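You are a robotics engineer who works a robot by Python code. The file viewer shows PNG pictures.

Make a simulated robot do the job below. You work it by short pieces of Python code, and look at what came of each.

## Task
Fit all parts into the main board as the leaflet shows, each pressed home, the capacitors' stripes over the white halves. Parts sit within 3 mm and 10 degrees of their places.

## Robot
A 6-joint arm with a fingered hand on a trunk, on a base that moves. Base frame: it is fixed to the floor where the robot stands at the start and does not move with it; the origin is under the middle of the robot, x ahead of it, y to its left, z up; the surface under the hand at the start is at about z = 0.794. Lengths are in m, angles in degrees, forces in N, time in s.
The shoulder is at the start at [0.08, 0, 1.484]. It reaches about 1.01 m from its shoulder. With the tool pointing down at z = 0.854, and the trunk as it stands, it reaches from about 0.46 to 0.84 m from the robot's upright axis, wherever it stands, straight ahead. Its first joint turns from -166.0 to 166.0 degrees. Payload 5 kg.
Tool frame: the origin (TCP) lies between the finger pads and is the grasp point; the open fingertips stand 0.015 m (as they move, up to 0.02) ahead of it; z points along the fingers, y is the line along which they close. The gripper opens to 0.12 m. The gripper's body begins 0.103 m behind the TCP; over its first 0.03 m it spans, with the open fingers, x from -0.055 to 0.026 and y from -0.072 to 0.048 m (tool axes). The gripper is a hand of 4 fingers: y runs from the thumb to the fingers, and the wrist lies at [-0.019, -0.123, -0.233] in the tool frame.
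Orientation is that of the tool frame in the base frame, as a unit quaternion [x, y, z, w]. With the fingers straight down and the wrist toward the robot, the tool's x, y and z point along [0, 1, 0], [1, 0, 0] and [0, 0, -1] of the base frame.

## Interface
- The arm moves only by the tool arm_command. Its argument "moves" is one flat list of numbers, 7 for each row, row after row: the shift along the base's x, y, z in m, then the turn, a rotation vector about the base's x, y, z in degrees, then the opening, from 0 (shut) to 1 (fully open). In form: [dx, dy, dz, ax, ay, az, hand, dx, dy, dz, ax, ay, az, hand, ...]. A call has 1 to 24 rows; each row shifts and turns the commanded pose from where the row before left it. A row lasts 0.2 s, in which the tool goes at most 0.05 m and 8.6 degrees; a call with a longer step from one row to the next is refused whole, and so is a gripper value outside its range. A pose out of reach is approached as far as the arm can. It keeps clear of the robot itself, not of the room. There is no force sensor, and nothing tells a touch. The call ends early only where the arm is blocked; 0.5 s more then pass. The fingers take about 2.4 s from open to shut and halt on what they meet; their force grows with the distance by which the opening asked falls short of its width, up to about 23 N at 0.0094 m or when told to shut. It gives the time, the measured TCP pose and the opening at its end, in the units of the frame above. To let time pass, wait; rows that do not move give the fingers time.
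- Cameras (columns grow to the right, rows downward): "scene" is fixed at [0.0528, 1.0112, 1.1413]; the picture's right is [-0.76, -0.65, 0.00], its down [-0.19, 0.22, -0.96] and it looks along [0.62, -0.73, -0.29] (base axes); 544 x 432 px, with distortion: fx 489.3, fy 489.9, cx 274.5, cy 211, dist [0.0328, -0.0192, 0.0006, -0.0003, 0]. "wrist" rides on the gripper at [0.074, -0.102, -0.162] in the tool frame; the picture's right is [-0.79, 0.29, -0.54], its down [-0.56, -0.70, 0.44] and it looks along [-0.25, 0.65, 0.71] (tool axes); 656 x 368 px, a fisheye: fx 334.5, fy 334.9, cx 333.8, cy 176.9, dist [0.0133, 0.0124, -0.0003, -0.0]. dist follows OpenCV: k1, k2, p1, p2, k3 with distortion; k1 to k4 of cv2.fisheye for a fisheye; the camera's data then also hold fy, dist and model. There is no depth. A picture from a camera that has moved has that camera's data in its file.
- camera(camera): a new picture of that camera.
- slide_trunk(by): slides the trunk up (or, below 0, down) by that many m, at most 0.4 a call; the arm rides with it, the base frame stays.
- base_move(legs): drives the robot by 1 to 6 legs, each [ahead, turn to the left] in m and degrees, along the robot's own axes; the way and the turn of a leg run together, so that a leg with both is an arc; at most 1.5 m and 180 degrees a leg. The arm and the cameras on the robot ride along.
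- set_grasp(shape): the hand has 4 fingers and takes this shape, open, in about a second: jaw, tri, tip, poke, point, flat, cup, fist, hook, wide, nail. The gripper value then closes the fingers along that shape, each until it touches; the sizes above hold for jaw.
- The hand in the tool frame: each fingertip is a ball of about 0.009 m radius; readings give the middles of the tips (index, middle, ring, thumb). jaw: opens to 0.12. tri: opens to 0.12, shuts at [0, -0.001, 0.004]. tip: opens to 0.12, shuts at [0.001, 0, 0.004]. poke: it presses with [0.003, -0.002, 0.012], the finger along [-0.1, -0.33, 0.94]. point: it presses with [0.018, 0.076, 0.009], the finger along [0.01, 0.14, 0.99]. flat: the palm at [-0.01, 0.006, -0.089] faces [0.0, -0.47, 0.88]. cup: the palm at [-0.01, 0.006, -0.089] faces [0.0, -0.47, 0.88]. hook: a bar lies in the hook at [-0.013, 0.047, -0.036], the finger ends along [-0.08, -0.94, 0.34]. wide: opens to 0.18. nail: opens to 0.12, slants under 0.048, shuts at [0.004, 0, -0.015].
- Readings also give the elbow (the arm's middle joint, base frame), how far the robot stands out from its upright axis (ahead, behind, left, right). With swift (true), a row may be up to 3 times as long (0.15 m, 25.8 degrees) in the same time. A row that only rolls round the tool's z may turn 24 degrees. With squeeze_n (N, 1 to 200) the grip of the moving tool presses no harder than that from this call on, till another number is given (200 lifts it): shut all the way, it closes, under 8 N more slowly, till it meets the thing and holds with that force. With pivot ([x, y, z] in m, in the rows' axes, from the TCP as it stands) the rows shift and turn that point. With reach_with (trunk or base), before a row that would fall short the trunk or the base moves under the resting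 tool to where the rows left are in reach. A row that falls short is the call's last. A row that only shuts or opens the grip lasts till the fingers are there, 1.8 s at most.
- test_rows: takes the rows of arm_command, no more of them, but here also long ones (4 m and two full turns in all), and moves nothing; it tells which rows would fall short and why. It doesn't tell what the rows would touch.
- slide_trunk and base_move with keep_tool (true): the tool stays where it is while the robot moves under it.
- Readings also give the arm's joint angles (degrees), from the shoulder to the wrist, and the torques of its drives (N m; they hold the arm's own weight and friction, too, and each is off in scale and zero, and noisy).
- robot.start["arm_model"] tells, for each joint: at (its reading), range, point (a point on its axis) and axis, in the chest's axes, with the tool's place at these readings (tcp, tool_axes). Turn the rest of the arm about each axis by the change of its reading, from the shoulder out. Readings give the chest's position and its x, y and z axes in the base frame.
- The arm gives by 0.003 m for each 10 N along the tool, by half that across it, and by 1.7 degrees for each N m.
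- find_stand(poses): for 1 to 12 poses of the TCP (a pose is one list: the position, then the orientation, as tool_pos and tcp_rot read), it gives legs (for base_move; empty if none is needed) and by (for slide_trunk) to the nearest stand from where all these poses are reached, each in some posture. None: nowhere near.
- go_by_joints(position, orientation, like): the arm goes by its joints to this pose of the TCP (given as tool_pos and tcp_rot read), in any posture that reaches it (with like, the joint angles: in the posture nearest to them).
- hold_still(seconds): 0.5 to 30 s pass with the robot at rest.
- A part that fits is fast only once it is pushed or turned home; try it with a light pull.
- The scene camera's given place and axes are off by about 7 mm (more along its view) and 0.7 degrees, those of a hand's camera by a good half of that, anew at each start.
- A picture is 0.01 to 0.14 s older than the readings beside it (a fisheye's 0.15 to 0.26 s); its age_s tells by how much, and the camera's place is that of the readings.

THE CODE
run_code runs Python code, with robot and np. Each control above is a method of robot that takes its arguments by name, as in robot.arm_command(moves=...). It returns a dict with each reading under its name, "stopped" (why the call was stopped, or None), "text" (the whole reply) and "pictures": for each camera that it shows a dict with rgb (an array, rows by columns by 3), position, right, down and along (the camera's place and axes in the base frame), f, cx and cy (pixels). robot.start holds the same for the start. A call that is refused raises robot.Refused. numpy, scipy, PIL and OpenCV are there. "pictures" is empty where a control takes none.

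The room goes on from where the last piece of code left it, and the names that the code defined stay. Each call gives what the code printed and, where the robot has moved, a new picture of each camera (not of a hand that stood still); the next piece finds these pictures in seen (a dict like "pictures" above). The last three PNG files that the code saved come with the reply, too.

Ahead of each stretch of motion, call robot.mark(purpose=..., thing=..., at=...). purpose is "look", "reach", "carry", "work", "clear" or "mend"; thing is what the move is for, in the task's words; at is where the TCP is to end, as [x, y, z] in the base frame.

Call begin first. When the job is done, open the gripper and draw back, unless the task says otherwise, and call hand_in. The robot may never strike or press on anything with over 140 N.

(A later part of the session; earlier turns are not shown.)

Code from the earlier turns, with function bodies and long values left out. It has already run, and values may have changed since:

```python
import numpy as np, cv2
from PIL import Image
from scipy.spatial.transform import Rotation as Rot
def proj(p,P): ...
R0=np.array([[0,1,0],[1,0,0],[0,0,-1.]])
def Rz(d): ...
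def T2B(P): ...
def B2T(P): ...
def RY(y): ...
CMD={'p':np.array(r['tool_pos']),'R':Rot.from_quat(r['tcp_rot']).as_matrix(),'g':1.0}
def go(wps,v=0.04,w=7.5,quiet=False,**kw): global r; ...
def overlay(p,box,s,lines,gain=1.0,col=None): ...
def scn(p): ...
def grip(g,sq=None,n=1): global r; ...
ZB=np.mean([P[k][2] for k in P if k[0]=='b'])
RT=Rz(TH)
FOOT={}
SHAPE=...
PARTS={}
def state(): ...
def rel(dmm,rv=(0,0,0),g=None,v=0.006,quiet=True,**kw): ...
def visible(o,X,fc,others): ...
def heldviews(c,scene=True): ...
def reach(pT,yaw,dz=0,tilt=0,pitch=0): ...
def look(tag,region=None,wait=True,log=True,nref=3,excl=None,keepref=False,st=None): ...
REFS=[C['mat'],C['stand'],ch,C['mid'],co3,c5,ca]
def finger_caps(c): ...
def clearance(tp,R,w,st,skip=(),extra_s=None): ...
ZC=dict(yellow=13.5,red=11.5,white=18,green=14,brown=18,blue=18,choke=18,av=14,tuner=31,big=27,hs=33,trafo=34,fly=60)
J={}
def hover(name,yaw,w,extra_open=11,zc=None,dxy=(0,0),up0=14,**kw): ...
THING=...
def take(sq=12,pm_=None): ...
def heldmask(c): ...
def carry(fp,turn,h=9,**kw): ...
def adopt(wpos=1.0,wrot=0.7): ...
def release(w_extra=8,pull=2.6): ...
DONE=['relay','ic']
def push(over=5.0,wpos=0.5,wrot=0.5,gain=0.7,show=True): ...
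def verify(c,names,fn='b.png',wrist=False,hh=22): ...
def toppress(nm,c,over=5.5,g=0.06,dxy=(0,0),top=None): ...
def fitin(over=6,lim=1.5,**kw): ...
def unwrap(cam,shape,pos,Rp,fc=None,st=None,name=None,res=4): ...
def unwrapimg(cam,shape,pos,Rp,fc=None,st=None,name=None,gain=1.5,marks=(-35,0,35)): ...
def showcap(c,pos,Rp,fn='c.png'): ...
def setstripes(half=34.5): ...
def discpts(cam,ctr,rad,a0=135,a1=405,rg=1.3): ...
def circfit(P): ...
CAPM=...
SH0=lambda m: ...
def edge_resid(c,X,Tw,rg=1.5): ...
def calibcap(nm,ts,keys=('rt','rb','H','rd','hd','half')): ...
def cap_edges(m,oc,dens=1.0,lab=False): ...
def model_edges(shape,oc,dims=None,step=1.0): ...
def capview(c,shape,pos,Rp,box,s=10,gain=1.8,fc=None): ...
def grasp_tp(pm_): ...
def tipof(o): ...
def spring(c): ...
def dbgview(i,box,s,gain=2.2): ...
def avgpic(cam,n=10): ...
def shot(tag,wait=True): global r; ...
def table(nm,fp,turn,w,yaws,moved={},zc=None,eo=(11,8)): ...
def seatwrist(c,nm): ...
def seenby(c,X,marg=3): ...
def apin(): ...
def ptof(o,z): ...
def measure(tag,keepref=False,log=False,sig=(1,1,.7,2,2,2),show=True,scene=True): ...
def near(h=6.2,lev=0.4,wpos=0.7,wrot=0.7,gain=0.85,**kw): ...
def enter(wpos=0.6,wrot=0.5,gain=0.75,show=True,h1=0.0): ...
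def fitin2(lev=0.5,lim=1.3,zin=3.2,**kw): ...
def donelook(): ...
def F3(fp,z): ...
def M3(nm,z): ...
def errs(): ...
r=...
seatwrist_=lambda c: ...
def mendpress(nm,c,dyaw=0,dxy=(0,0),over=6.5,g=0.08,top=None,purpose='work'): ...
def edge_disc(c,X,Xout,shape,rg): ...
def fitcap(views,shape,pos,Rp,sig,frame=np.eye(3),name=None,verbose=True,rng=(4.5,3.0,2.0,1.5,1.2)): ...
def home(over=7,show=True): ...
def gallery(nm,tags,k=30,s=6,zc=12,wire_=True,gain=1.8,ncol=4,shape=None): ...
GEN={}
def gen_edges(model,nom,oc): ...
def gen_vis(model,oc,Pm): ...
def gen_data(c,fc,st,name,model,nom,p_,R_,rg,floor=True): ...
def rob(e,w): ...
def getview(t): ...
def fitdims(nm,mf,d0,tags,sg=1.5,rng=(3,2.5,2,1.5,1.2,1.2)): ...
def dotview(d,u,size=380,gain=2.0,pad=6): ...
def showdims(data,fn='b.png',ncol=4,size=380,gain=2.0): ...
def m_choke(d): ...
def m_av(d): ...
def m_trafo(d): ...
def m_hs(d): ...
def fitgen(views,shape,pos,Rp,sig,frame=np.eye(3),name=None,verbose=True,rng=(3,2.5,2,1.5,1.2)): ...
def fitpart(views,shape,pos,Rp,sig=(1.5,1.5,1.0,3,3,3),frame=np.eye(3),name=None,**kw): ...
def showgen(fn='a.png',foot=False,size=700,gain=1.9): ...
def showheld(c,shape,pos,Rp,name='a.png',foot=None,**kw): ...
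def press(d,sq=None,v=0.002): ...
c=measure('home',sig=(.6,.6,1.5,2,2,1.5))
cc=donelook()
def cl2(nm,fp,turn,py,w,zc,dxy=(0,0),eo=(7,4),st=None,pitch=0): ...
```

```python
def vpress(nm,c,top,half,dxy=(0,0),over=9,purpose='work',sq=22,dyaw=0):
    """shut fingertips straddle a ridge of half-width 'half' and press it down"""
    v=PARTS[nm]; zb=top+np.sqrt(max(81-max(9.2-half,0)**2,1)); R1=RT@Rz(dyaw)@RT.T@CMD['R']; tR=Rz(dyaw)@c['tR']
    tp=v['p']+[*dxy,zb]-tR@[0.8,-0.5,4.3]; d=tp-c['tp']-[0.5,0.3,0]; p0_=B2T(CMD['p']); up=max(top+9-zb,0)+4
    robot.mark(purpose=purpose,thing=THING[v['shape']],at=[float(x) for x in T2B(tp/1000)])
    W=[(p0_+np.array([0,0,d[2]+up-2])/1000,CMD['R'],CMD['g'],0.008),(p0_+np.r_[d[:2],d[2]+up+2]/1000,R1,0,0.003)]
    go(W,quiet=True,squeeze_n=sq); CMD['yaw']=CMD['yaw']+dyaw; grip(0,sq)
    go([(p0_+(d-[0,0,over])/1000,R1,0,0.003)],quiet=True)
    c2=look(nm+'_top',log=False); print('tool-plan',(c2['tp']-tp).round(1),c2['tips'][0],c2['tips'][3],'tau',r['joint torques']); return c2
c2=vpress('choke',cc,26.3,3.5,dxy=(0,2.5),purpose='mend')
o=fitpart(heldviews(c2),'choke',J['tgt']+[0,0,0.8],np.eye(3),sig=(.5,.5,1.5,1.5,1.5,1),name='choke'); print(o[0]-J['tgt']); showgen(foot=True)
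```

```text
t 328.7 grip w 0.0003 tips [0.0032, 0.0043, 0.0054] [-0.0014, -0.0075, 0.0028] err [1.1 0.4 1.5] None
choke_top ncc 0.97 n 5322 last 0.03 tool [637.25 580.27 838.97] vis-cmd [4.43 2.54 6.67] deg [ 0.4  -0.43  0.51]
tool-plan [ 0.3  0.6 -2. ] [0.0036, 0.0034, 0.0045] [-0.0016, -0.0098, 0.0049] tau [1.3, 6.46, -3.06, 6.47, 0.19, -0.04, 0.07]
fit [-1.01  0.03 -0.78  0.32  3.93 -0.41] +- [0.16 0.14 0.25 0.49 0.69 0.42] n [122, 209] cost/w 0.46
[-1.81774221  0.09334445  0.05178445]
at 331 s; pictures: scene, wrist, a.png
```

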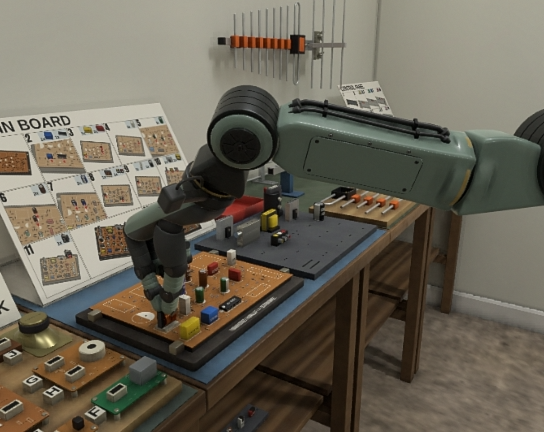

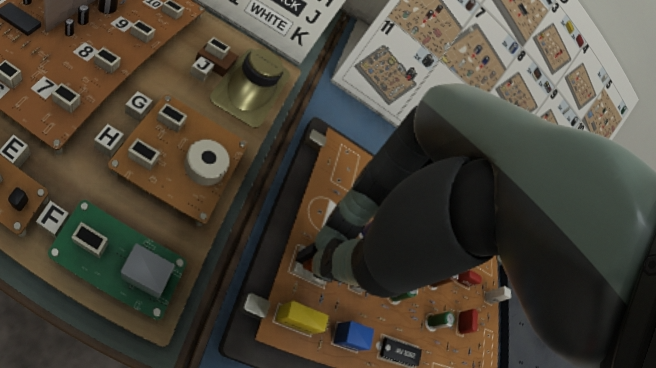

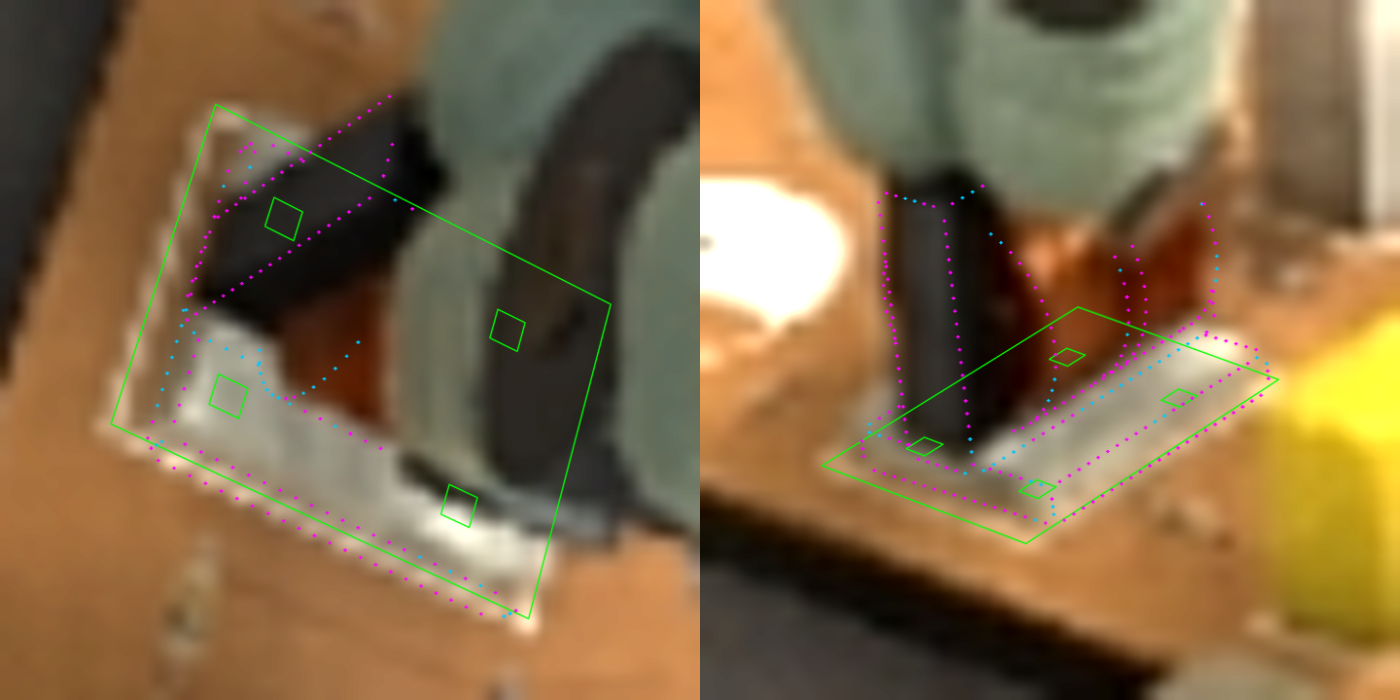

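```python
def modelview(c,shape,pos,R_,box,s,gain=1.9,nm=None,fc=None):
    o=B2T(c['position'])*1000; oc=R_.T@(o-pos); Pm,Tm,K=gen_edges(GEN[shape],GEN[shape],oc); X=pos+Pm@R_.T; ok=gen_vis(GEN[shape],oc,Pm)
    if fc is not None: ok&=visible(o,X,fc,None)
    im=overlay(c,box,s,[],gain)
    for a in proj(c,T2B(X[ok]/1000)): cv2.circle(im,tuple(int(v) for v in((a-box[:2]+.5)*s-.5)*16),16,(255,0,255),-1,cv2.LINE_AA,4)
    return im
u=proj(c2,T2B((J['tgt']+[-2,4,6])/1000))[0].round().astype(int); box=(u[0]-25,u[1]-25,u[0]+25,u[1]+25); s_=scn(c2['scene']); v=proj(s_,T2B((J['tgt']+[0,0,9])/1000))[0].round().astype(int); b2=(v[0]-20,v[1]-20,v[0]+20,v[1]+20); fc=finger_caps(c2)
Image.fromarray(np.vstack([np.hstack([modelview(c2,'choke',J['tgt']+[0,0,z],np.eye(3),box,10,fc=fc) for z in(0,1,2)]),np.hstack([cv2.resize(modelview(s_,'choke',J['tgt']+[0,0,z],np.eye(3),b2,12,fc=fc),(500,500)) for z in(0,1,2)])])).save('b.png')
for z in (0,1,2):
    o=fitpart(heldviews(c2),'choke',J['tgt']+[0,0,z],np.eye(3),sig=(.2,.2,1.0,.7,.7,.7),name='choke',rng=(1.0,1.0,0.8))
```

```text
fit [-0.21 -0.05  0.49  0.5   0.28  0.06] +- [0.12 0.1  0.2  0.36 0.46 0.38] n [121, 193] cost/w 0.24
fit [-0.28  0.01 -0.24  0.59  0.38  0.01] +- [0.12 0.1  0.2  0.37 0.47 0.38] n [122, 181] cost/w 0.23
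fit [-0.3   0.04 -1.09  0.59  0.25 -0.08] +- [0.12 0.1  0.2  0.38 0.47 0.39] n [112, 174] cost/w 0.21
at 331 s; pictures: b.png
```

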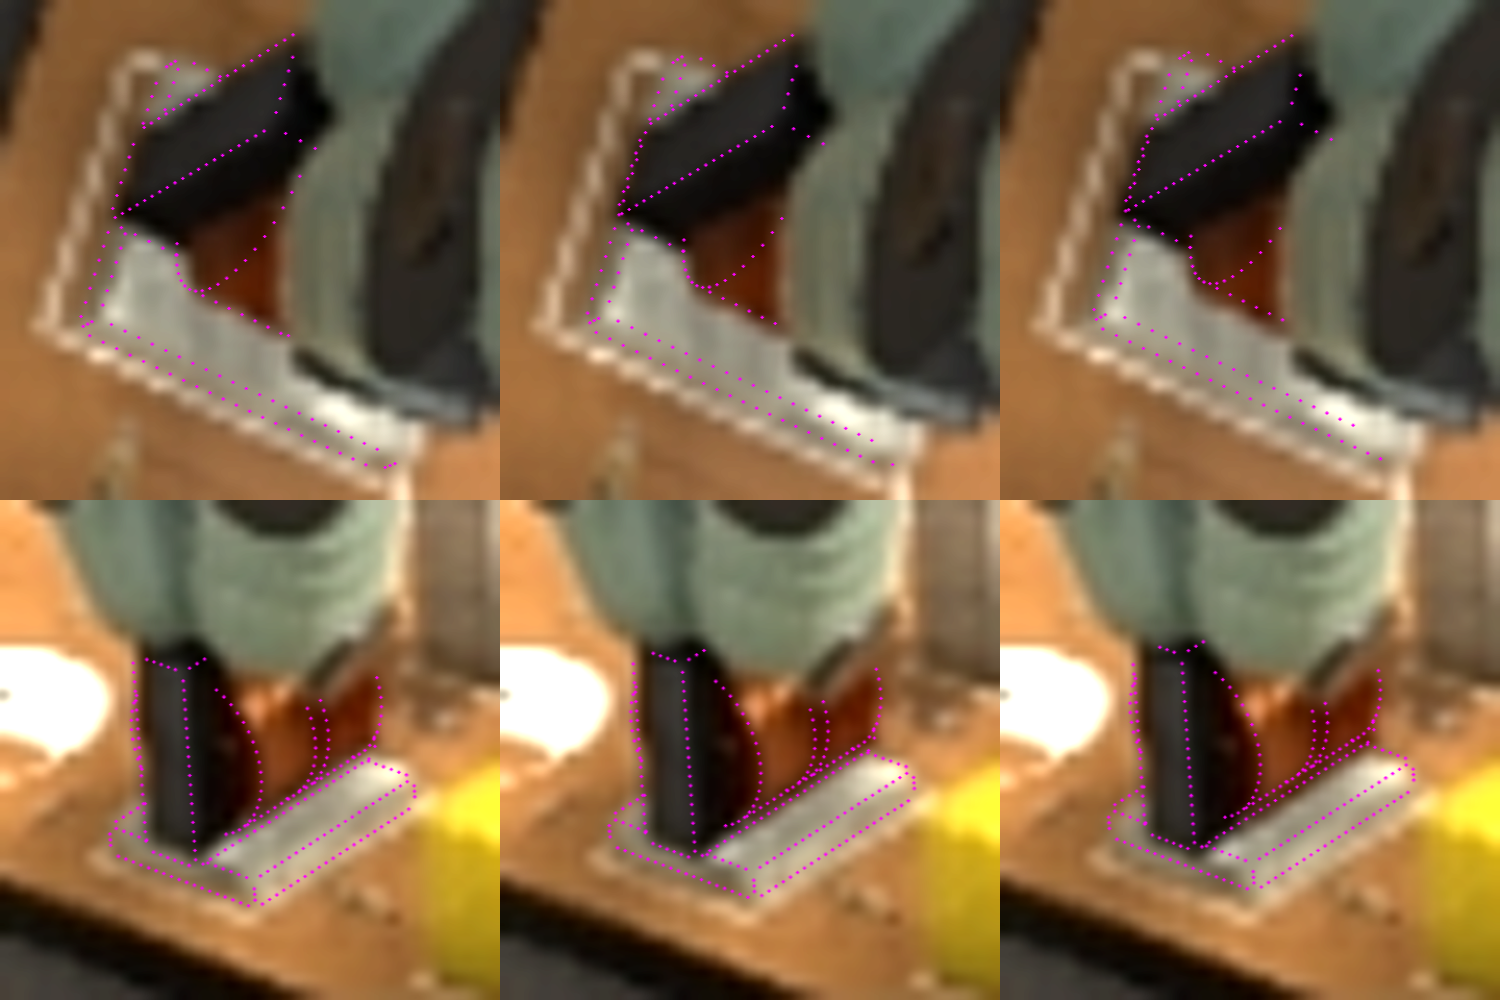

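```python
ZC['av']=15
cl2('av','av',0,88,43.7,15,(1,0))
c=hover('av',88,43.7,extra_open=10,dxy=(1,0),up0=18)
showgen(); print(c['tips'][0],c['tips'][3],errs())
verify(c,['choke'])
```

```text
av av 88>88 w 43.7 zc 15 (21.5, 'tuner') (4.2, 'ic') [  41.  -95. -116.] [ 84. -97. -91.]
h 853 rows 16 ends [-6.8, 10.0]
ik ok True lo [ -29.    2.    0.   48.  -22. -102. -113.] hi [ 28.  36.   0. 103.  37. -67.  37.]
t 334.8 T [0.6807 0.2142 0.8326] err mm [ 0.6  1.9 -0. ] deg [0.01 0.11 0.21] w 0.0461 tau [1.06, 23.79, -2.95, 9.72, 1.29, -0.37, 0.17]
av_hover ncc 0.93 n 28772 last 0.05 tool [683.55 215.29 831.25] vis-cmd [ 3.54  2.97 -1.36] deg [-0.02  0.04  0.07]
fit [-0.21  0.03 -0.04 -0.05 -0.17 -0.05] +- [0.07 0.08 0.13 0.17 0.18 0.17] n [291, 344] cost/w 0.29
part [681.88 213.64 793.46] map [682.06 213.62 793.5 ]
[-0.0004, 0.0357, 0.0052] [0.0004, -0.0371, 0.0039] (array([ 2. ,  0.6, -0.5]), array([0.01, 0.11, 0.21]), [27.3, 36.8, 0.0, 47.0, 33.8, -99.2, -113.2], [0.6402, 0.3171, 0.8321])
seat choke [-0.19 -0.13  0.55] [-0.   0.3  0.1] 0.27
at 335 s; pictures: scene, wrist, a.png, b.png
```

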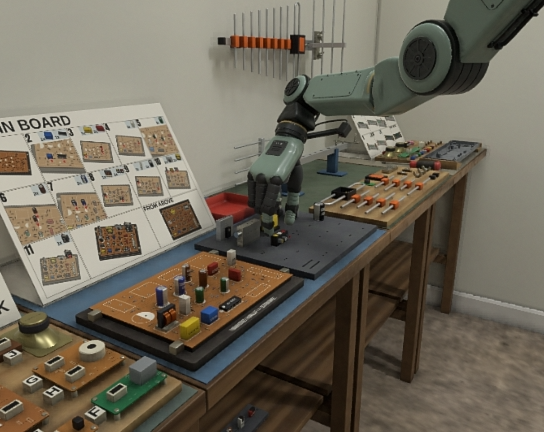

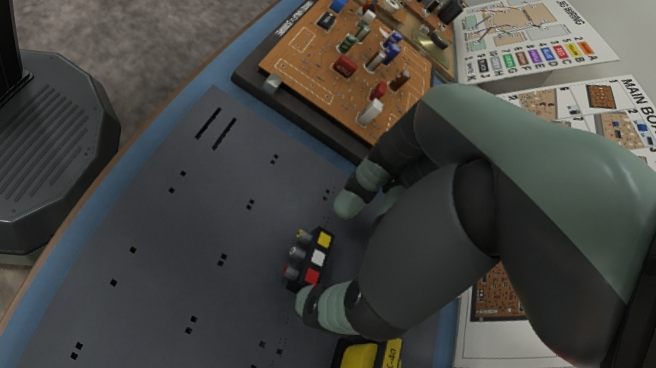

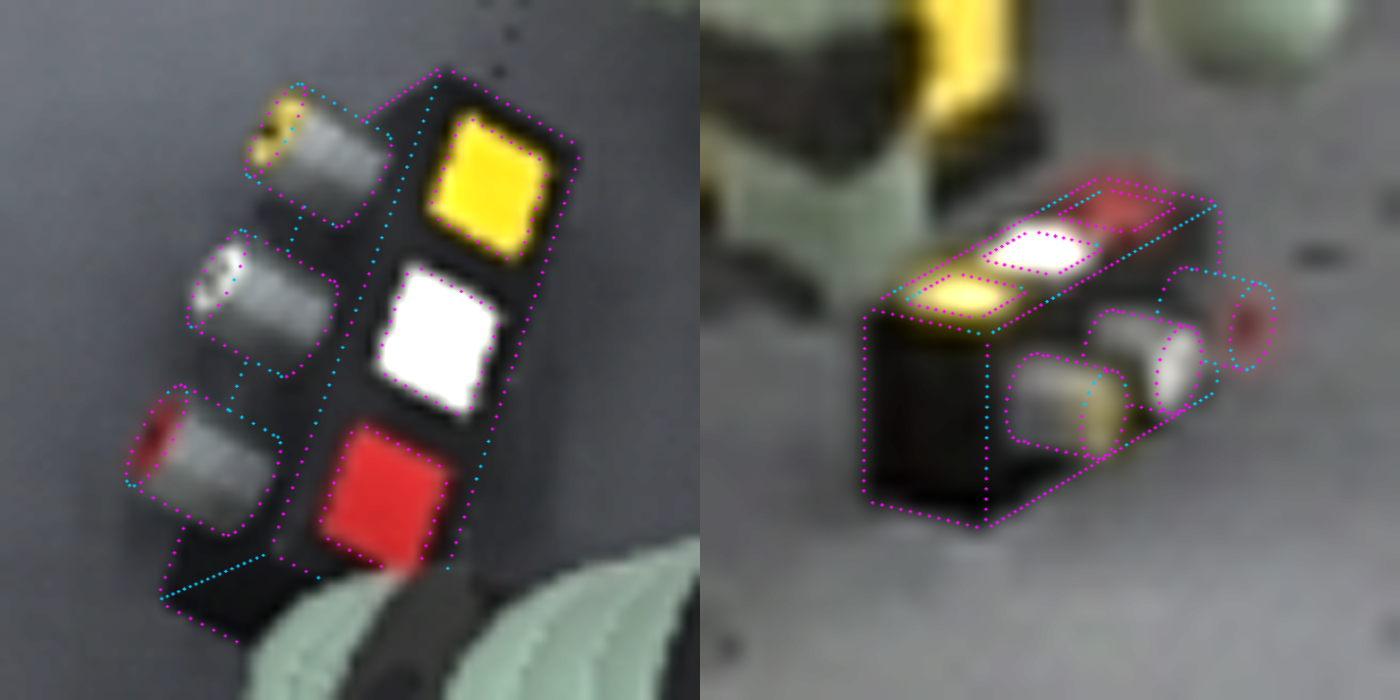

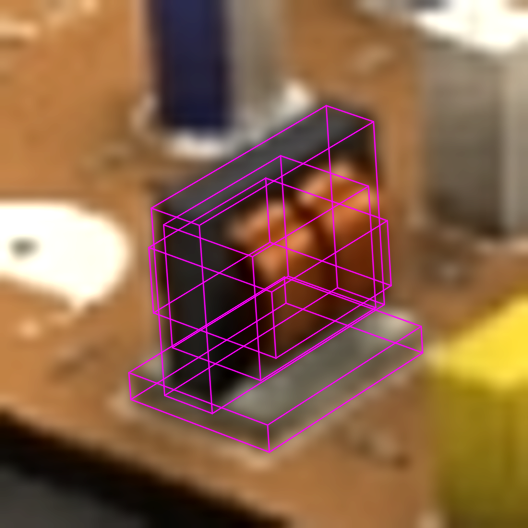

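```python
c=take(18); print(c['tips'][0],c['tips'][3])
c=carry('av',0)
```

```text
corr [  0.   -0.9 -18.3]
t 337.7 grip w 0.0381 tips [-0.0002, 0.0275, 0.0045] [-0.0002, -0.0302, 0.0029] err [1.5 0.2 0. ] None
av_grip ncc 0.99 n 34220 last 0.02 tool [684.19 214.55 812.74] vis-cmd [ 4.13  3.13 -1.62] deg [-0.02  0.02  0.06]
fit [-0.42 -0.21  0.48  0.16 -1.11 -0.56] +- [0.08 0.11 0.15 0.35 0.42 0.19] n [274, 271] cost/w 0.28
in hand [ 2.36 -1.16 18.76]
[-0.0002, 0.0275, 0.0045] [-0.0002, -0.0302, 0.0029]
h 847 rows 12 ends [21.4, 12.5]
ik ok True lo [   8.   12.    0.   41.   33. -105. -116.] hi [ 28.  38.   0.  88.  38. -95. -88.]
t 340.6 T [0.5963 0.4261 0.8314] err mm [ 3.7  1.5 -0.5] deg [0.26 0.32 0.16] w 0.0378 tau [2.0, 15.91, -3.67, 10.67, 1.67, 0.25, 0.18]
av_over ncc 0.97 n 4364 last 0.03 tool [597.76 428.32 830.33] vis-cmd [ 5.17  3.74 -1.59] deg [0.41 0.21 0.03]
fit [-0.05  0.25 -0.19  0.89 -0.68 -0.45] +- [0.06 0.09 0.11 0.36 0.45 0.21] n [283, 280] cost/w 0.22
pred [3.01 1.61 8.19] fit [3.2  1.67 8.38] rot [-0.3 -1.6  0.5] top [2.66 1.77] tips [0.0013, 0.0271, 0.0051] [0.0006, -0.0293, 0.0023] tau [1.24, 15.42, -3.01, 10.93, 1.59, 0.18, 0.17]
at 341 s; pictures: scene, wrist, a.png
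```

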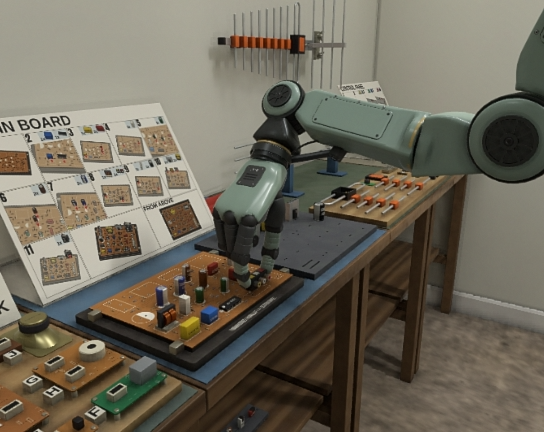

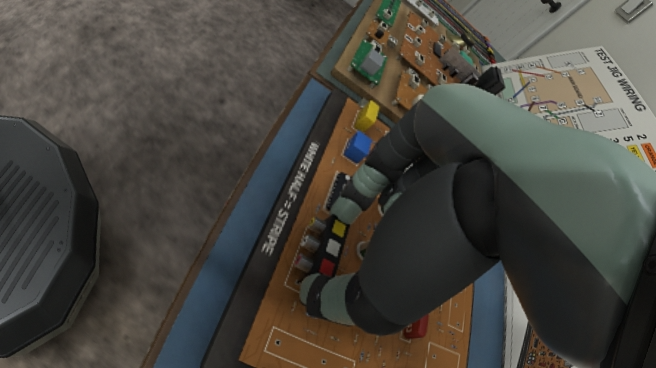

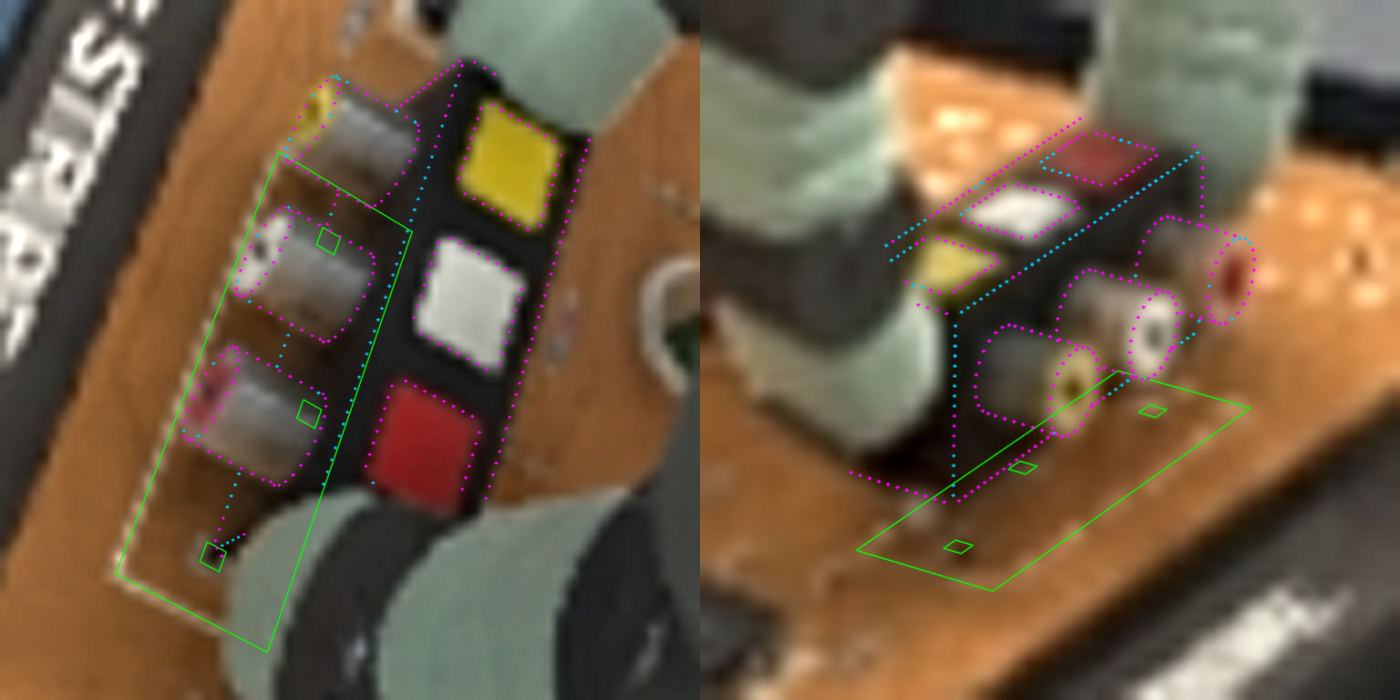

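```python
def fitin3(lev=0.6,wrot=0.8,lim=1.2,h1=-2.0,zin=3.6,over=9):
    near(show=False,lev=lev,wpos=0.85,wrot=wrot); e=(ptof(J['fit'],-apin())+ptof(J['pred'],-apin()))/2
    if np.hypot(*e[:2])>lim: near(h=5.9,lev=0,wpos=0.7,gain=0.7,show=False)
    z=enter(h1=h1); J['cmd0']=B2T(CMD['p'])*1000
    if J['fit'][0][2]-J['tgt'][2]>zin: print('NOT IN'); return False
    P_,R_=adopt(0.8,0.8); e=P_+R_@[0,0,J['zc']]-J['tgt']; z=P_[2]-J['tgt'][2]
    press([-0.6*e[0],-0.6*e[1],-(z+over-spring(J['c']))],sq=22); c=measure('home',sig=(.6,.6,1.5,2,2,1.5)); J['home']=c
    ok=J['fit'][0][2]-J['tgt'][2]<0.9; print('spring %.1f'%spring(c),'SEATED' if ok else 'NOT SEATED'); return ok
def pull(p=2.8,back=0.7):
    c=J['home']; cur=B2T(CMD['p'])*1000; d=(J.get('cmd0',cur)-cur)*back
    rel([d[0],d[1],spring(c)+p],v=0.004); c2=measure('pull',sig=(.6,.6,1.5,2,2,1.5)); J['pull']=c2
    print('pull: tool rose %.2f spring %.1f'%(c2['tp'][2]-c['tp'][2],spring(c2))); return c2
def letgo(w_extra=8):
    c2=J['c']; robot.mark(purpose='clear',thing=THING[J['shape']],at=[float(x) for x in T2B((c2['tp']+[0,0,25])/1000)])
    grip((J['w']+w_extra)/120); PARTS[J['name']].update(p=J['tgt'].copy(),yaw=float(J['turn']),on='board'); DONE.append(J['name'])
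ok=fitin3()
if ok: pull()
```

```text
align [-2.93 -1.7  -2.19] [ 0.1  0.9 -0.4]
av_near ncc 0.98 n 4104 last 0.04 tool [595.21 426.46 829.55] vis-cmd [ 5.1   3.33 -0.18] deg [0.29 0.3  0.37]
fit [ 0.12 -0.08  0.01  0.05 -0.37  0.62] +- [0.06 0.08 0.11 0.35 0.45 0.2 ] n [286, 295] cost/w 0.23
pred [ 0.31 -0.21  7.61] fit [ 0.26 -0.3   7.61] rot [-0.2 -0.8 -0.3] top [-0.03 -0.22] tips [0.0013, 0.0271, 0.0051] [0.0006, -0.0293, 0.0023] tau [0.88, 14.12, -2.78, 10.85, 1.48, -0.08, 0.23]
last corr [-0.33  0.28 -0.7 ] [ 0.  0. -0.]
av_in ncc 0.97 n 4109 last 0.02 tool [595.41 426.6  822.24] vis-cmd [5.55 3.26 2.12] deg [0.26 0.25 0.4 ]
fit [ 0.25 -0.09 -0.33  0.23  1.79  0.45] +- [0.06 0.08 0.11 0.35 0.4  0.2 ] n [293, 291] cost/w 0.25
pred [ 0.5  -0.13  0.3 ] fit [-0.12 -0.26  0.63] rot [-0.4  1.1 -0.4] top [ 0.25 -0.11] tips [0.0013, 0.0271, 0.0051] [0.0006, -0.0293, 0.0023] tau [0.9, 12.95, -2.84, 8.9, 1.12, 0.18, 0.03]
entered to 0.3 spring 2.3
av_home ncc 0.97 n 4136 last 0.02 tool [595.9 426.5 821.2] vis-cmd [6.16 3.08 8.35] deg [0.32 0.08 0.38]
fit [ 0.85  0.17 -0.86  0.06 -0.5   0.01] +- [0.06 0.09 0.11 0.36 0.38 0.21] n [298, 302] cost/w 0.26
pred [ 0.54 -0.31 -0.48] fit [-0.18 -0.14  0.39] rot [-0.4  0.  -0.4] top [-0.16 -0.  ] tips [0.0015, 0.0268, 0.0054] [0.0014, -0.0291, 0.0026] tau [0.48, 8.49, -2.62, 5.46, -0.56, 0.68, -0.09]
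spring 8.5 SEATED
av_pull ncc 0.97 n 4086 last 0.03 tool [595.12 426.49 822.65] vis-cmd [ 5.3   3.12 -1.53] deg [0.35 0.15 0.14]
fit [ 0.24  0.15  0.57  0.26 -1.44 -0.27] +- [0.06 0.09 0.12 0.39 0.38 0.21] n [289, 293] cost/w 0.25
pred [-0.26 -0.3   0.97] fit [-0.21 -0.21  0.4 ] rot [-0.6 -0.8 -0.3] top [-0.49 -0.01] tips [0.0009, 0.0273, 0.0053] [0.0014, -0.0291, 0.0026] tau [0.8, 14.04, -2.71, 10.88, 1.59, -0.73, 0.37]
pull: tool rose 1.45 spring -1.4
at 347 s; pictures: scene, wrist, a.png
```

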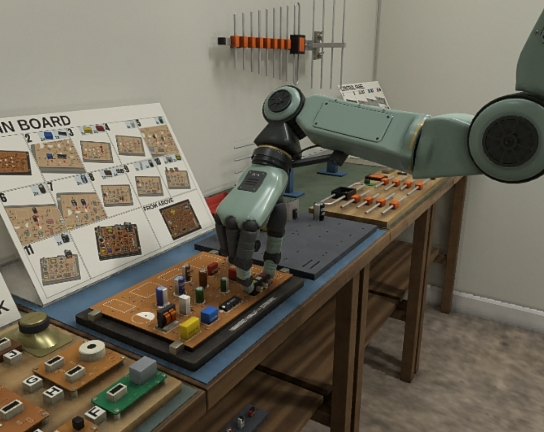

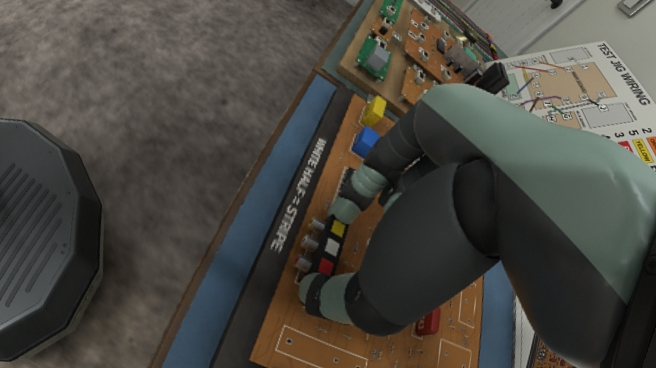

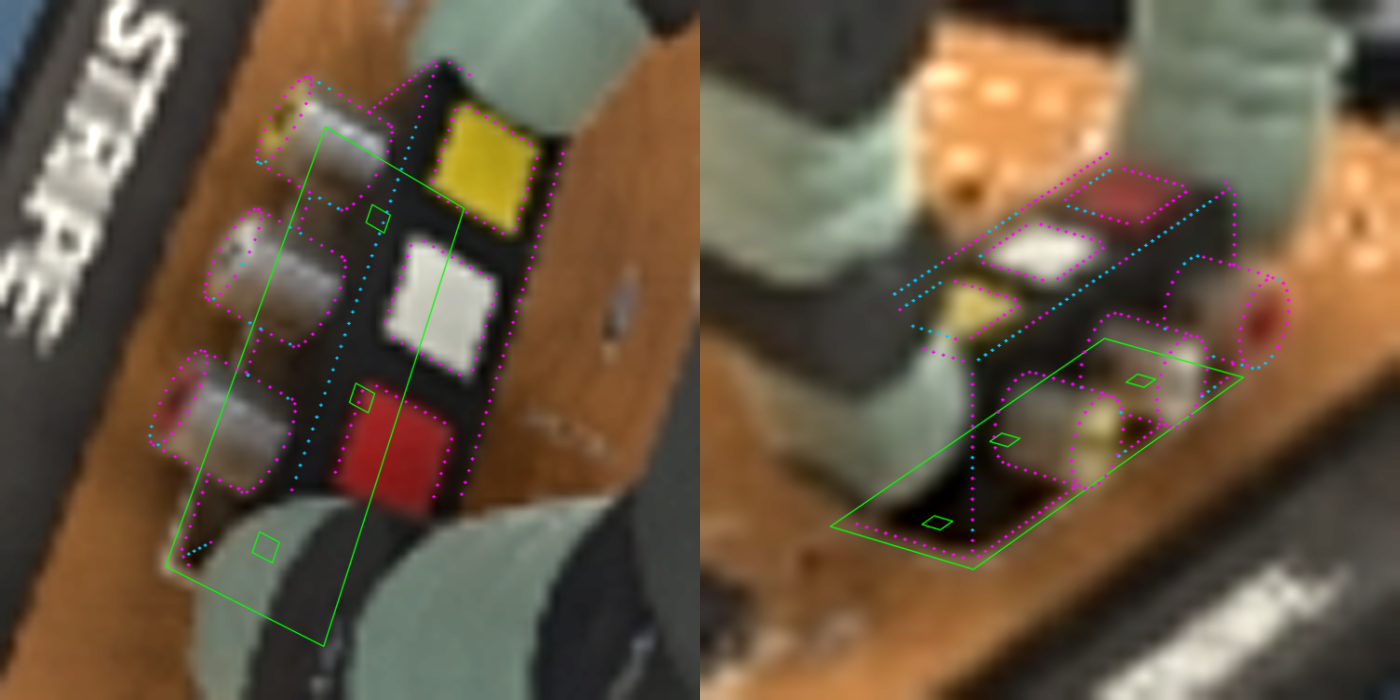

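```python
letgo(5); cc=donelook(); seatwrist(cc,'av')
RF={x['tag']:x for x in REFS}
Image.fromarray(gallery('tuner',['mat','green1_hover','brown1_hover','choke_hover','blue2_hover','yellow_hover','red2_hover','s:av_over'],k=64,s=3,zc=22,wire_=False,gain=1.8)).save('b.png')
Image.fromarray(gallery('big',['mat','green2_hover','brown2_hover','s:av_over'],k=48,s=4,zc=18,wire_=True,gain=2.2)).save('c.png')
```

```text
t 348.8 grip w 0.0508 tips [-0.0003, 0.0341, 0.0054] [-0.0001, -0.0354, 0.0027] err [ 2.3  1.1 -0.5] None
av_done ncc 0.97 n 3905 last 0.02 tool [594.31 426.21 823.41] vis-cmd [ 4.49  2.84 -0.78] deg [0.31 0.14 0.29]
wrist seat av [-0.15  0.06  0.17] [ 0.  -0.5 -0.1] 0.27
at 349 s; pictures: scene, wrist, b.png, c.png
```

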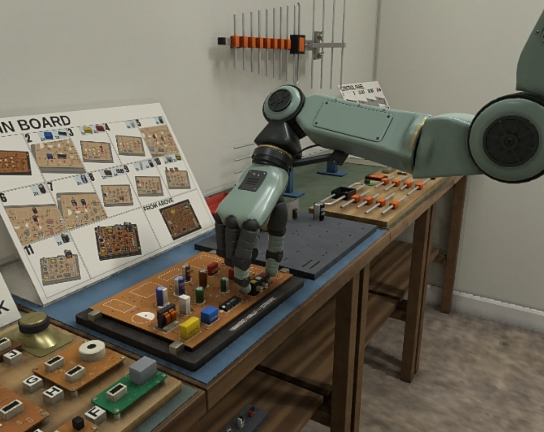

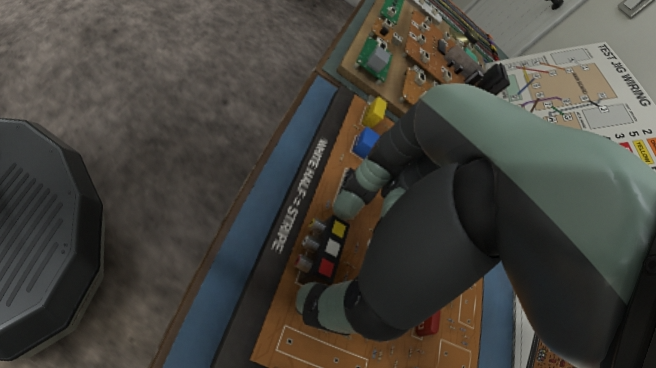

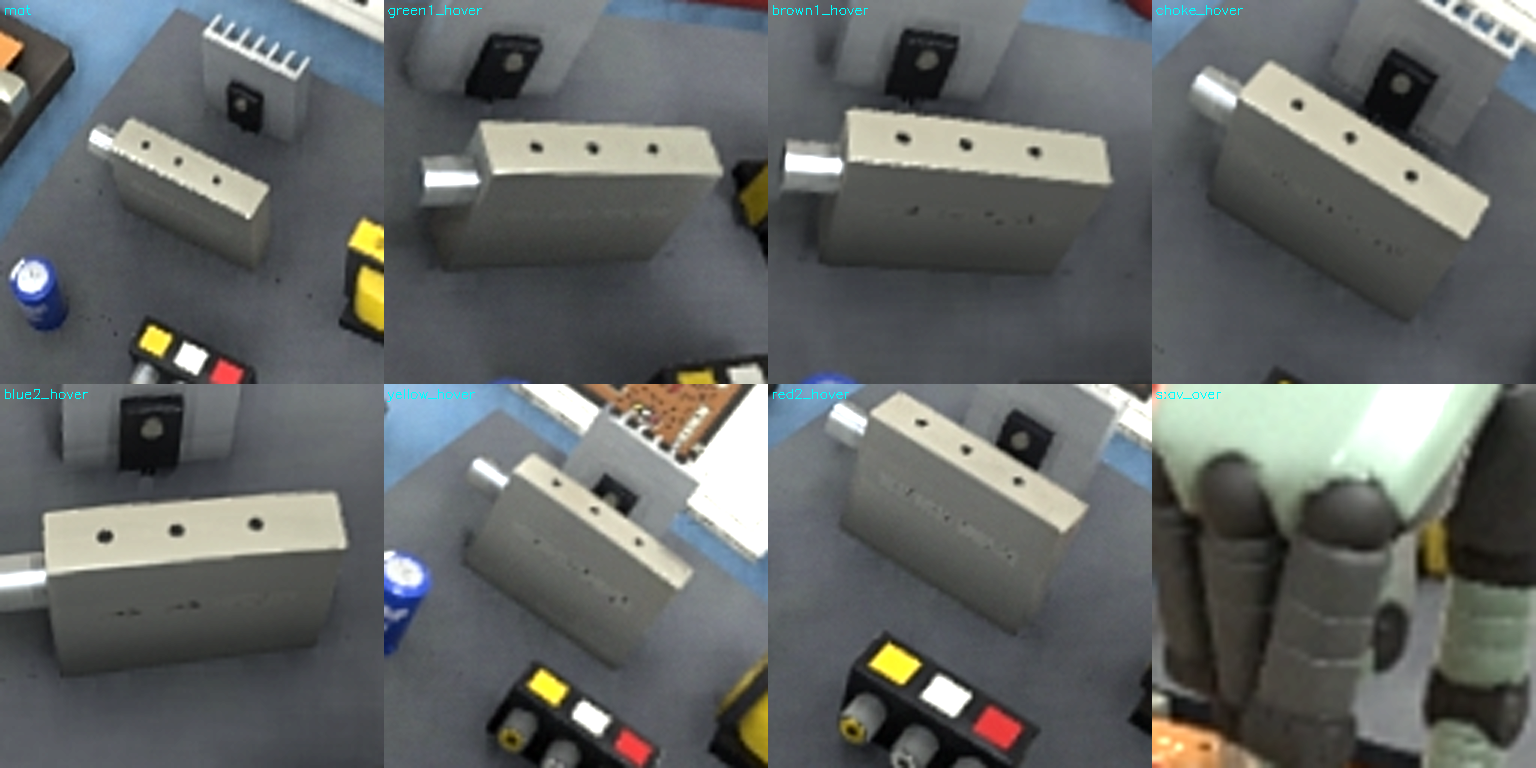

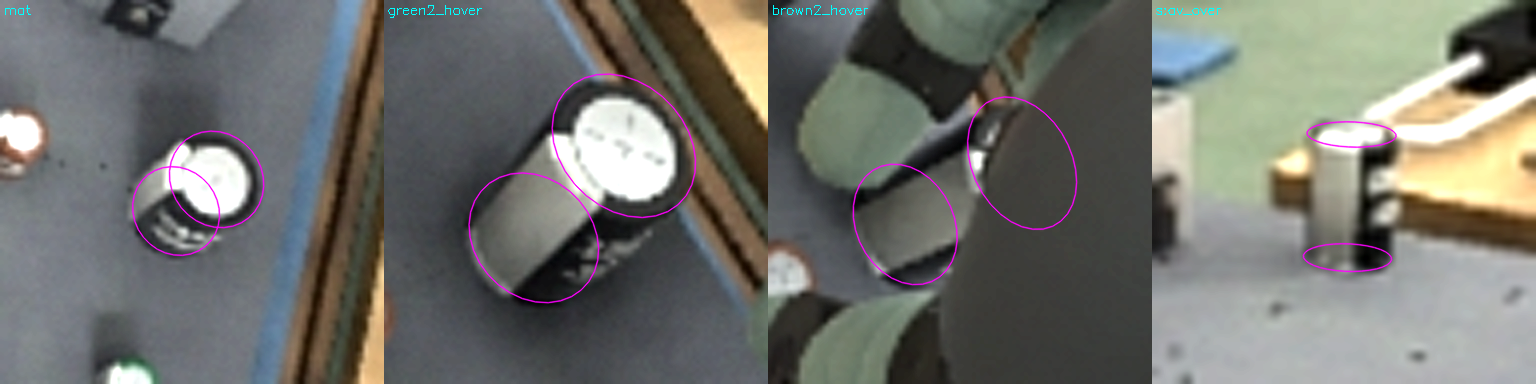

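```python
def m_tuner(d): return [('b',(0,0,d['H']/2),(d['bn'],d['bl'],d['H']),1),('h',(0,d['bl']/2+d['jl']/2,d['jz']),(d['jd'],d['jl'],d['jd']),1)]+[('o',(0,d[k],d['H']+0.05),(d['hd'],d['hd'],0),1) for k in('h1','h2','h3')]
dxu,dtu,data=fitdims('tuner',m_tuner,dict(H=39.8,bn=14,bl=60,jl=11,jz=29.5,jd=9.8,h1=18,h2=4,h3=-12,hd=3),['mat','green1_hover','brown1_hover','choke_hover','blue2_hover','yellow_hover','red2_hover','s:blue2_over'])
showdims(data,'b.png',gain=1.7)
CAPM['big'].update(R=12.4,H=36.0,rt=1.5,rb=1.0,rd=8.75,hd=36.2,half=34)
xb=calibcap('big',['mat','green2_hover','choke_hover'],('H','rd','hd','half','R'))
cl2('tuner','tuner',90,-3,14,31,(0,-2.7),eo=(9,8))
for py in(-120,-105,-90,-75,-60,-45,60,75,90): cl2('big','big',180,py,25,27,eo=(10,6))
```

```text
tuner [-0.34  0.15] {'H': 39.65, 'bn': 14.19, 'bl': 59.74, 'jl': 12.16, 'jz': 27.8, 'jd': 10.45, 'h1': 18.0, 'h2': 3.99, 'h3': -12.02, 'hd': 2.48} cost/w 0.18
big [-0.72  0.81] {'H': 36.7, 'rd': 8.97, 'hd': 37.16, 'half': 33.89, 'R': 12.43}
tuner tuner -3>87 w 14 zc 31 (7.6, 'hs1') (20.3, 'av') [ 83. -61. -14.] [  80. -101.  -95.]
big big -120>60 w 25 zc 27 (19.2, 'hs2') (6.7, 'blue2') [ 43. -89. 104.] [ 78. -70. -51.]
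big big -105>75 w 25 zc 27 (26.6, 'hs2') (1.5, 'blue2') [ 56. -85.  88.] [ 71. -77. -67.]
big big -90>90 w 25 zc 27 (33.8, 'hs2') (-1.1, 'blue2') [ 65. -78.  73.] [ 62. -83. -82.]
big big -75>105 w 25 zc 27 (40.5, 'hs2') (-0.0, 'blue2') [ 72. -71.  57.] [ 52. -89. -97.]
big big -60>120 w 25 zc 27 (37.4, 'hs2') (4.3, 'blue2') [ 76. -64.  39.] [  38.  -92. -111.]
big big -45>135 w 25 zc 27 (29.6, 'hs2') (10.3, 'blue2') [ 78. -60.  18.] None
big big 60>-120 w 25 zc 27 (19.1, 'hs2') (7.8, 'blue2') None None
big big 75>-105 w 25 zc 27 (26.2, 'hs2') (1.4, 'blue2') None None
big big 90>-90 w 25 zc 27 (32.5, 'hs2') (-2.1, 'blue2') None [  40. -101.  124.]
at 349 s; pictures: b.png
```

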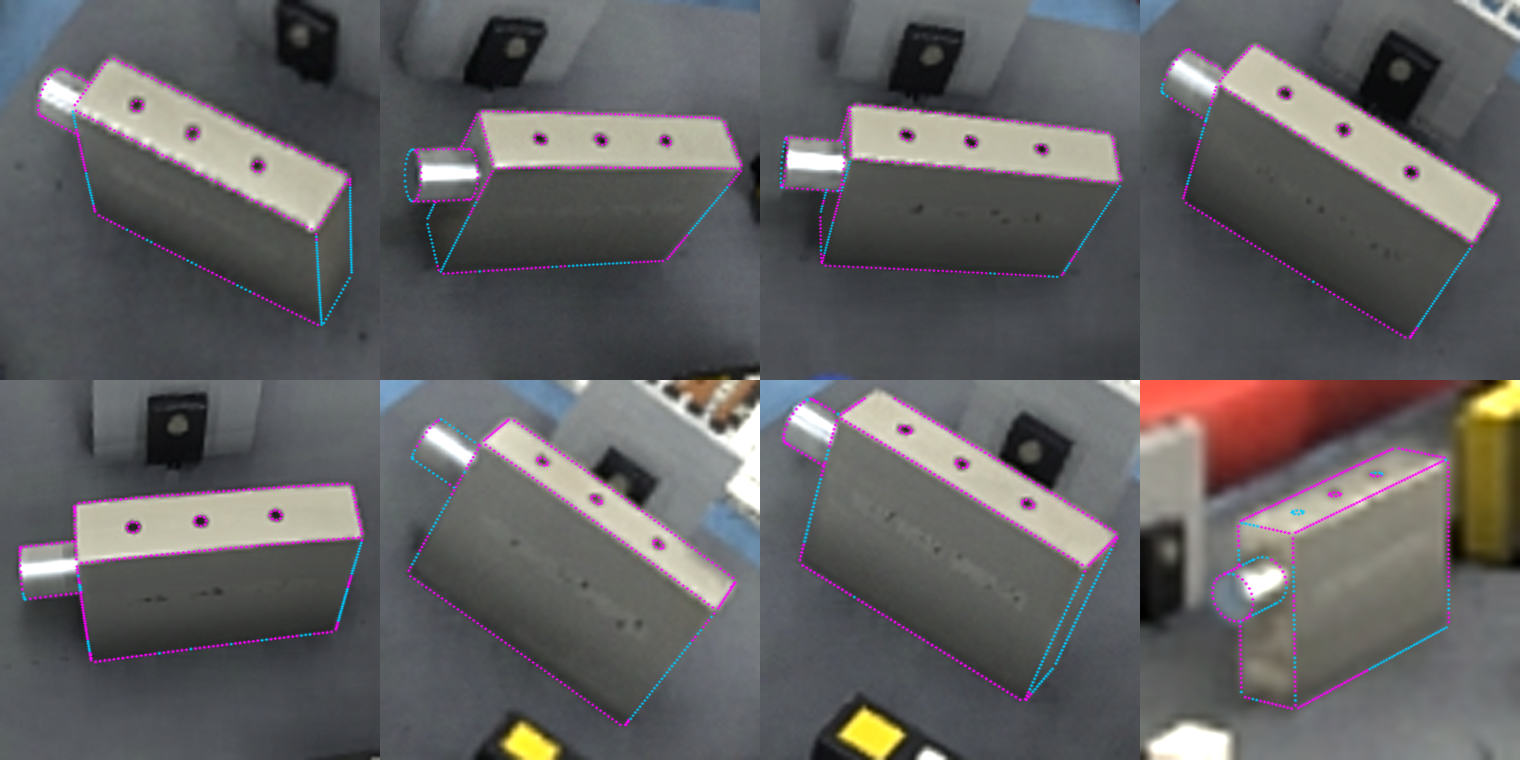

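```python
PARTS['tuner']['p']=PARTS['tuner']['p']+[*dxu,0]; GEN['tuner']=m_tuner(dtu)
SHAPE['tuner']=[('b',0,0,0,39.8,14.2,60,1),('b',0,36,22.5,33,10.5,12.2,0)]
PARTS['big']['p']=PARTS['big']['p']+[-0.6,0.6,0]; CAPM['big'].update(R=12.4,H=36.7,rd=8.9,hd=36.9,half=34); SHAPE['big']=[('c',0,0,0,36.8,25,25,1)]
ZC['tuner']=28
cl2('tuner','tuner',90,-3,14,28,(0,-1.5),eo=(9,8))
c=hover('tuner',-3,14.2,extra_open=9,dxy=(0,-1.5))
showgen(); print(c['tips'][0],c['tips'][3],errs())
verify(c,['av'])
```

```text
tuner tuner -3>87 w 14 zc 28 (6.7, 'hs1') (18.1, 'av') [ 82. -60. -14.] [  79. -100.  -95.]
h 868 rows 16 ends [1.9, 9.3]
ik ok True lo [   8.   10.    0.   85.    8. -103.  -89.] hi [ 18.  14.   0.  95.  38. -65. -13.]
t 352.5 T [0.7337 0.2408 0.8529] err mm [ 1.8  0.6 -0.1] deg [ 0.16 -0.02  0.48] w 0.0229 tau [1.09, 16.68, -2.95, 13.52, 0.56, 1.57, 0.11]
tuner_hover ncc 0.90 n 30248 last 0.08 tool [735.17 240.64 852.16] vis-cmd [ 3.26  0.51 -0.8 ] deg [0.12 0.23 0.3 ]
fit [ 0.08 -0.14 -0.07 -0.04 -0.01 -0.15] +- [0.13 0.1  0.21 0.18 0.18 0.16] n [215, 232] cost/w 0.21
part [735.34 243.45 793.43] map [735.26 243.6  793.5 ]
[0.002, 0.0202, 0.0049] [0.0, -0.0224, 0.003] (array([1.8, 0.8, 0. ]), array([0.09, 0.07, 0.48]), [17.0, 14.2, 0.0, 87.0, 8.6, -65.1, -14.0], [0.6869, 0.3529, 0.853])
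seat av [ 0.02 -0.08  0.32] [ 0.3 -1.   0.3] 0.21
at 353 s; pictures: scene, wrist, a.png, b.png
```

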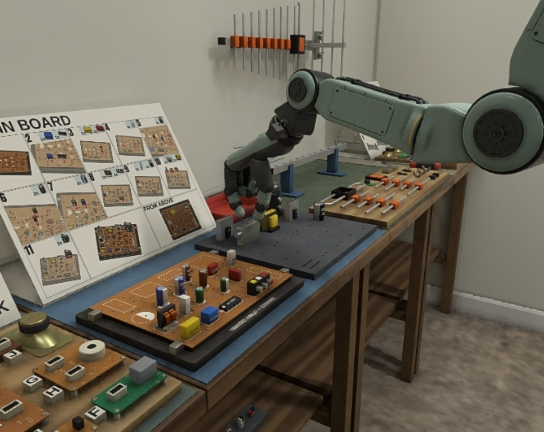

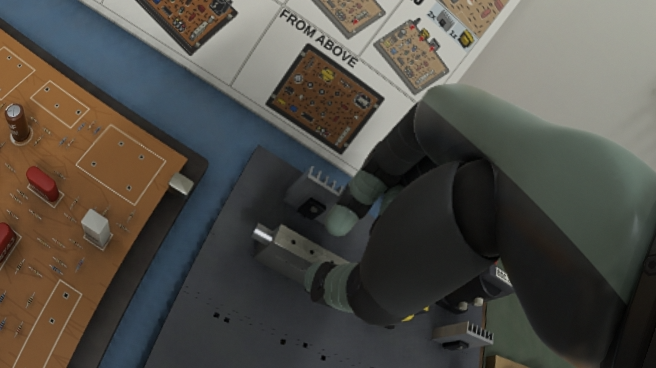

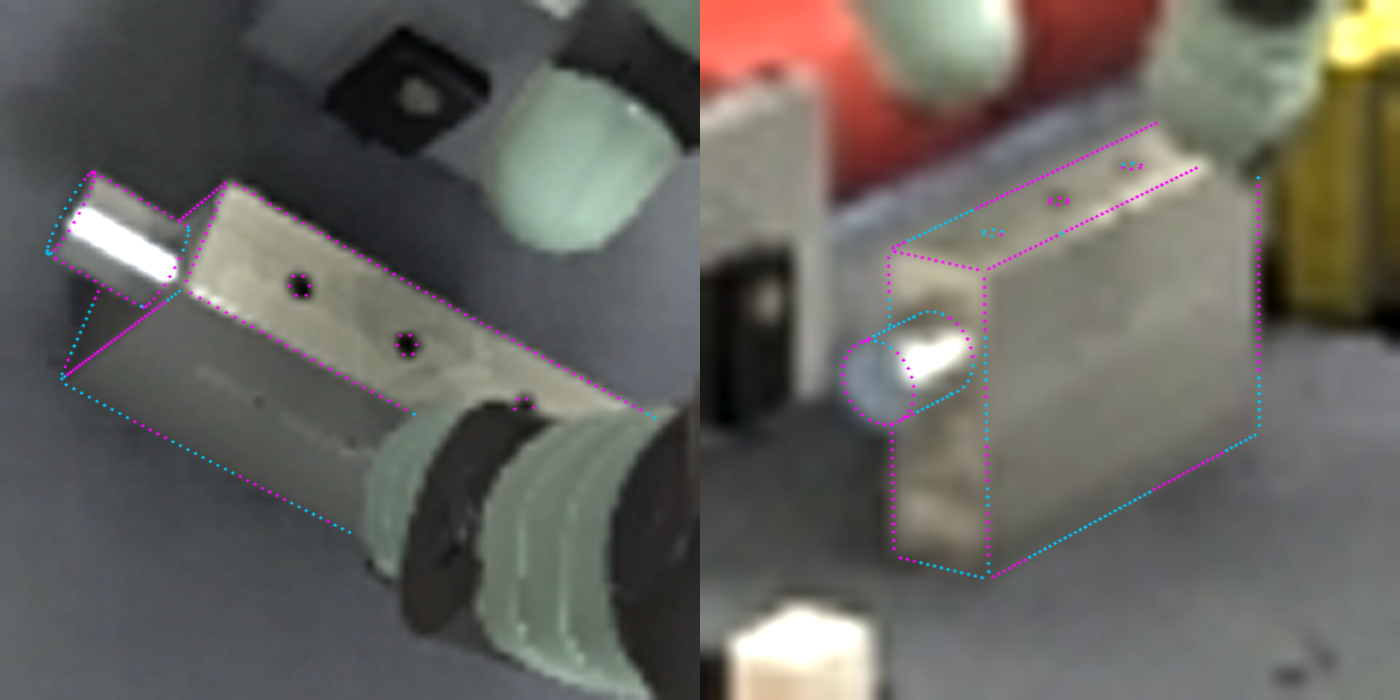

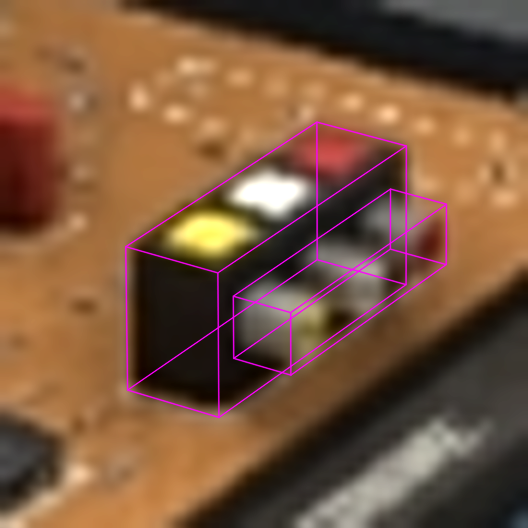

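```python
c=take(18); print(c['tips'][0],c['tips'][3])
c=carry('tuner',90)
```

```text
corr [  0.3   0.1 -26.2]
t 355.7 grip w 0.0113 tips [0.0015, 0.0128, 0.0043] [0.0001, -0.0137, 0.0029] err [ 3.4  1.6 -0.1] None
tuner_grip ncc 0.98 n 33575 last 0.02 tool [736.2  241.79 825.53] vis-cmd [ 4.03  1.51 -1.27] deg [0.11 0.14 0.31]
fit [ 0.5   0.43  0.14 -0.01  1.63  1.96] +- [0.17 0.13 0.22 0.31 0.35 0.24] n [220, 205] cost/w 0.21
in hand [ 2.04 -1.06 31.89]
[0.0015, 0.0128, 0.0043] [0.0001, -0.0137, 0.0029]
h 860 rows 15 ends [10.8, 9.6]
ik ok True lo [  15.   13.    0.   83.    9. -104.  -92.] hi [ 20.  16.   0.  90.  38. -61. -14.]
t 359.2 T [0.6198 0.3684 0.8447] err mm [ 2.3  2.1 -0.7] deg [0.24 0.09 0.46] w 0.0112 tau [1.03, 16.5, -2.48, 11.47, 1.53, 0.06, 0.19]
tuner_over ncc 0.97 n 7089 last 0.03 tool [622.04 369.95 843.94] vis-cmd [ 4.51  3.7  -1.49] deg [0.3  0.23 0.24]
fit [-0.43  0.09  0.11  0.34 -0.13 -0.07] +- [0.09 0.11 0.15 0.19 0.29 0.24] n [204, 270] cost/w 0.20
pred [1.49 1.52 8.67] fit [1.96 1.43 8.57] rot [-1.5  0.   0.3] top [1.98 2.51] tips [0.0015, 0.0128, 0.0043] [0.0001, -0.0137, 0.0029] tau [1.27, 16.8, -2.86, 11.62, 1.57, 0.04, 0.2]
at 360 s; pictures: scene, wrist, a.png
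```

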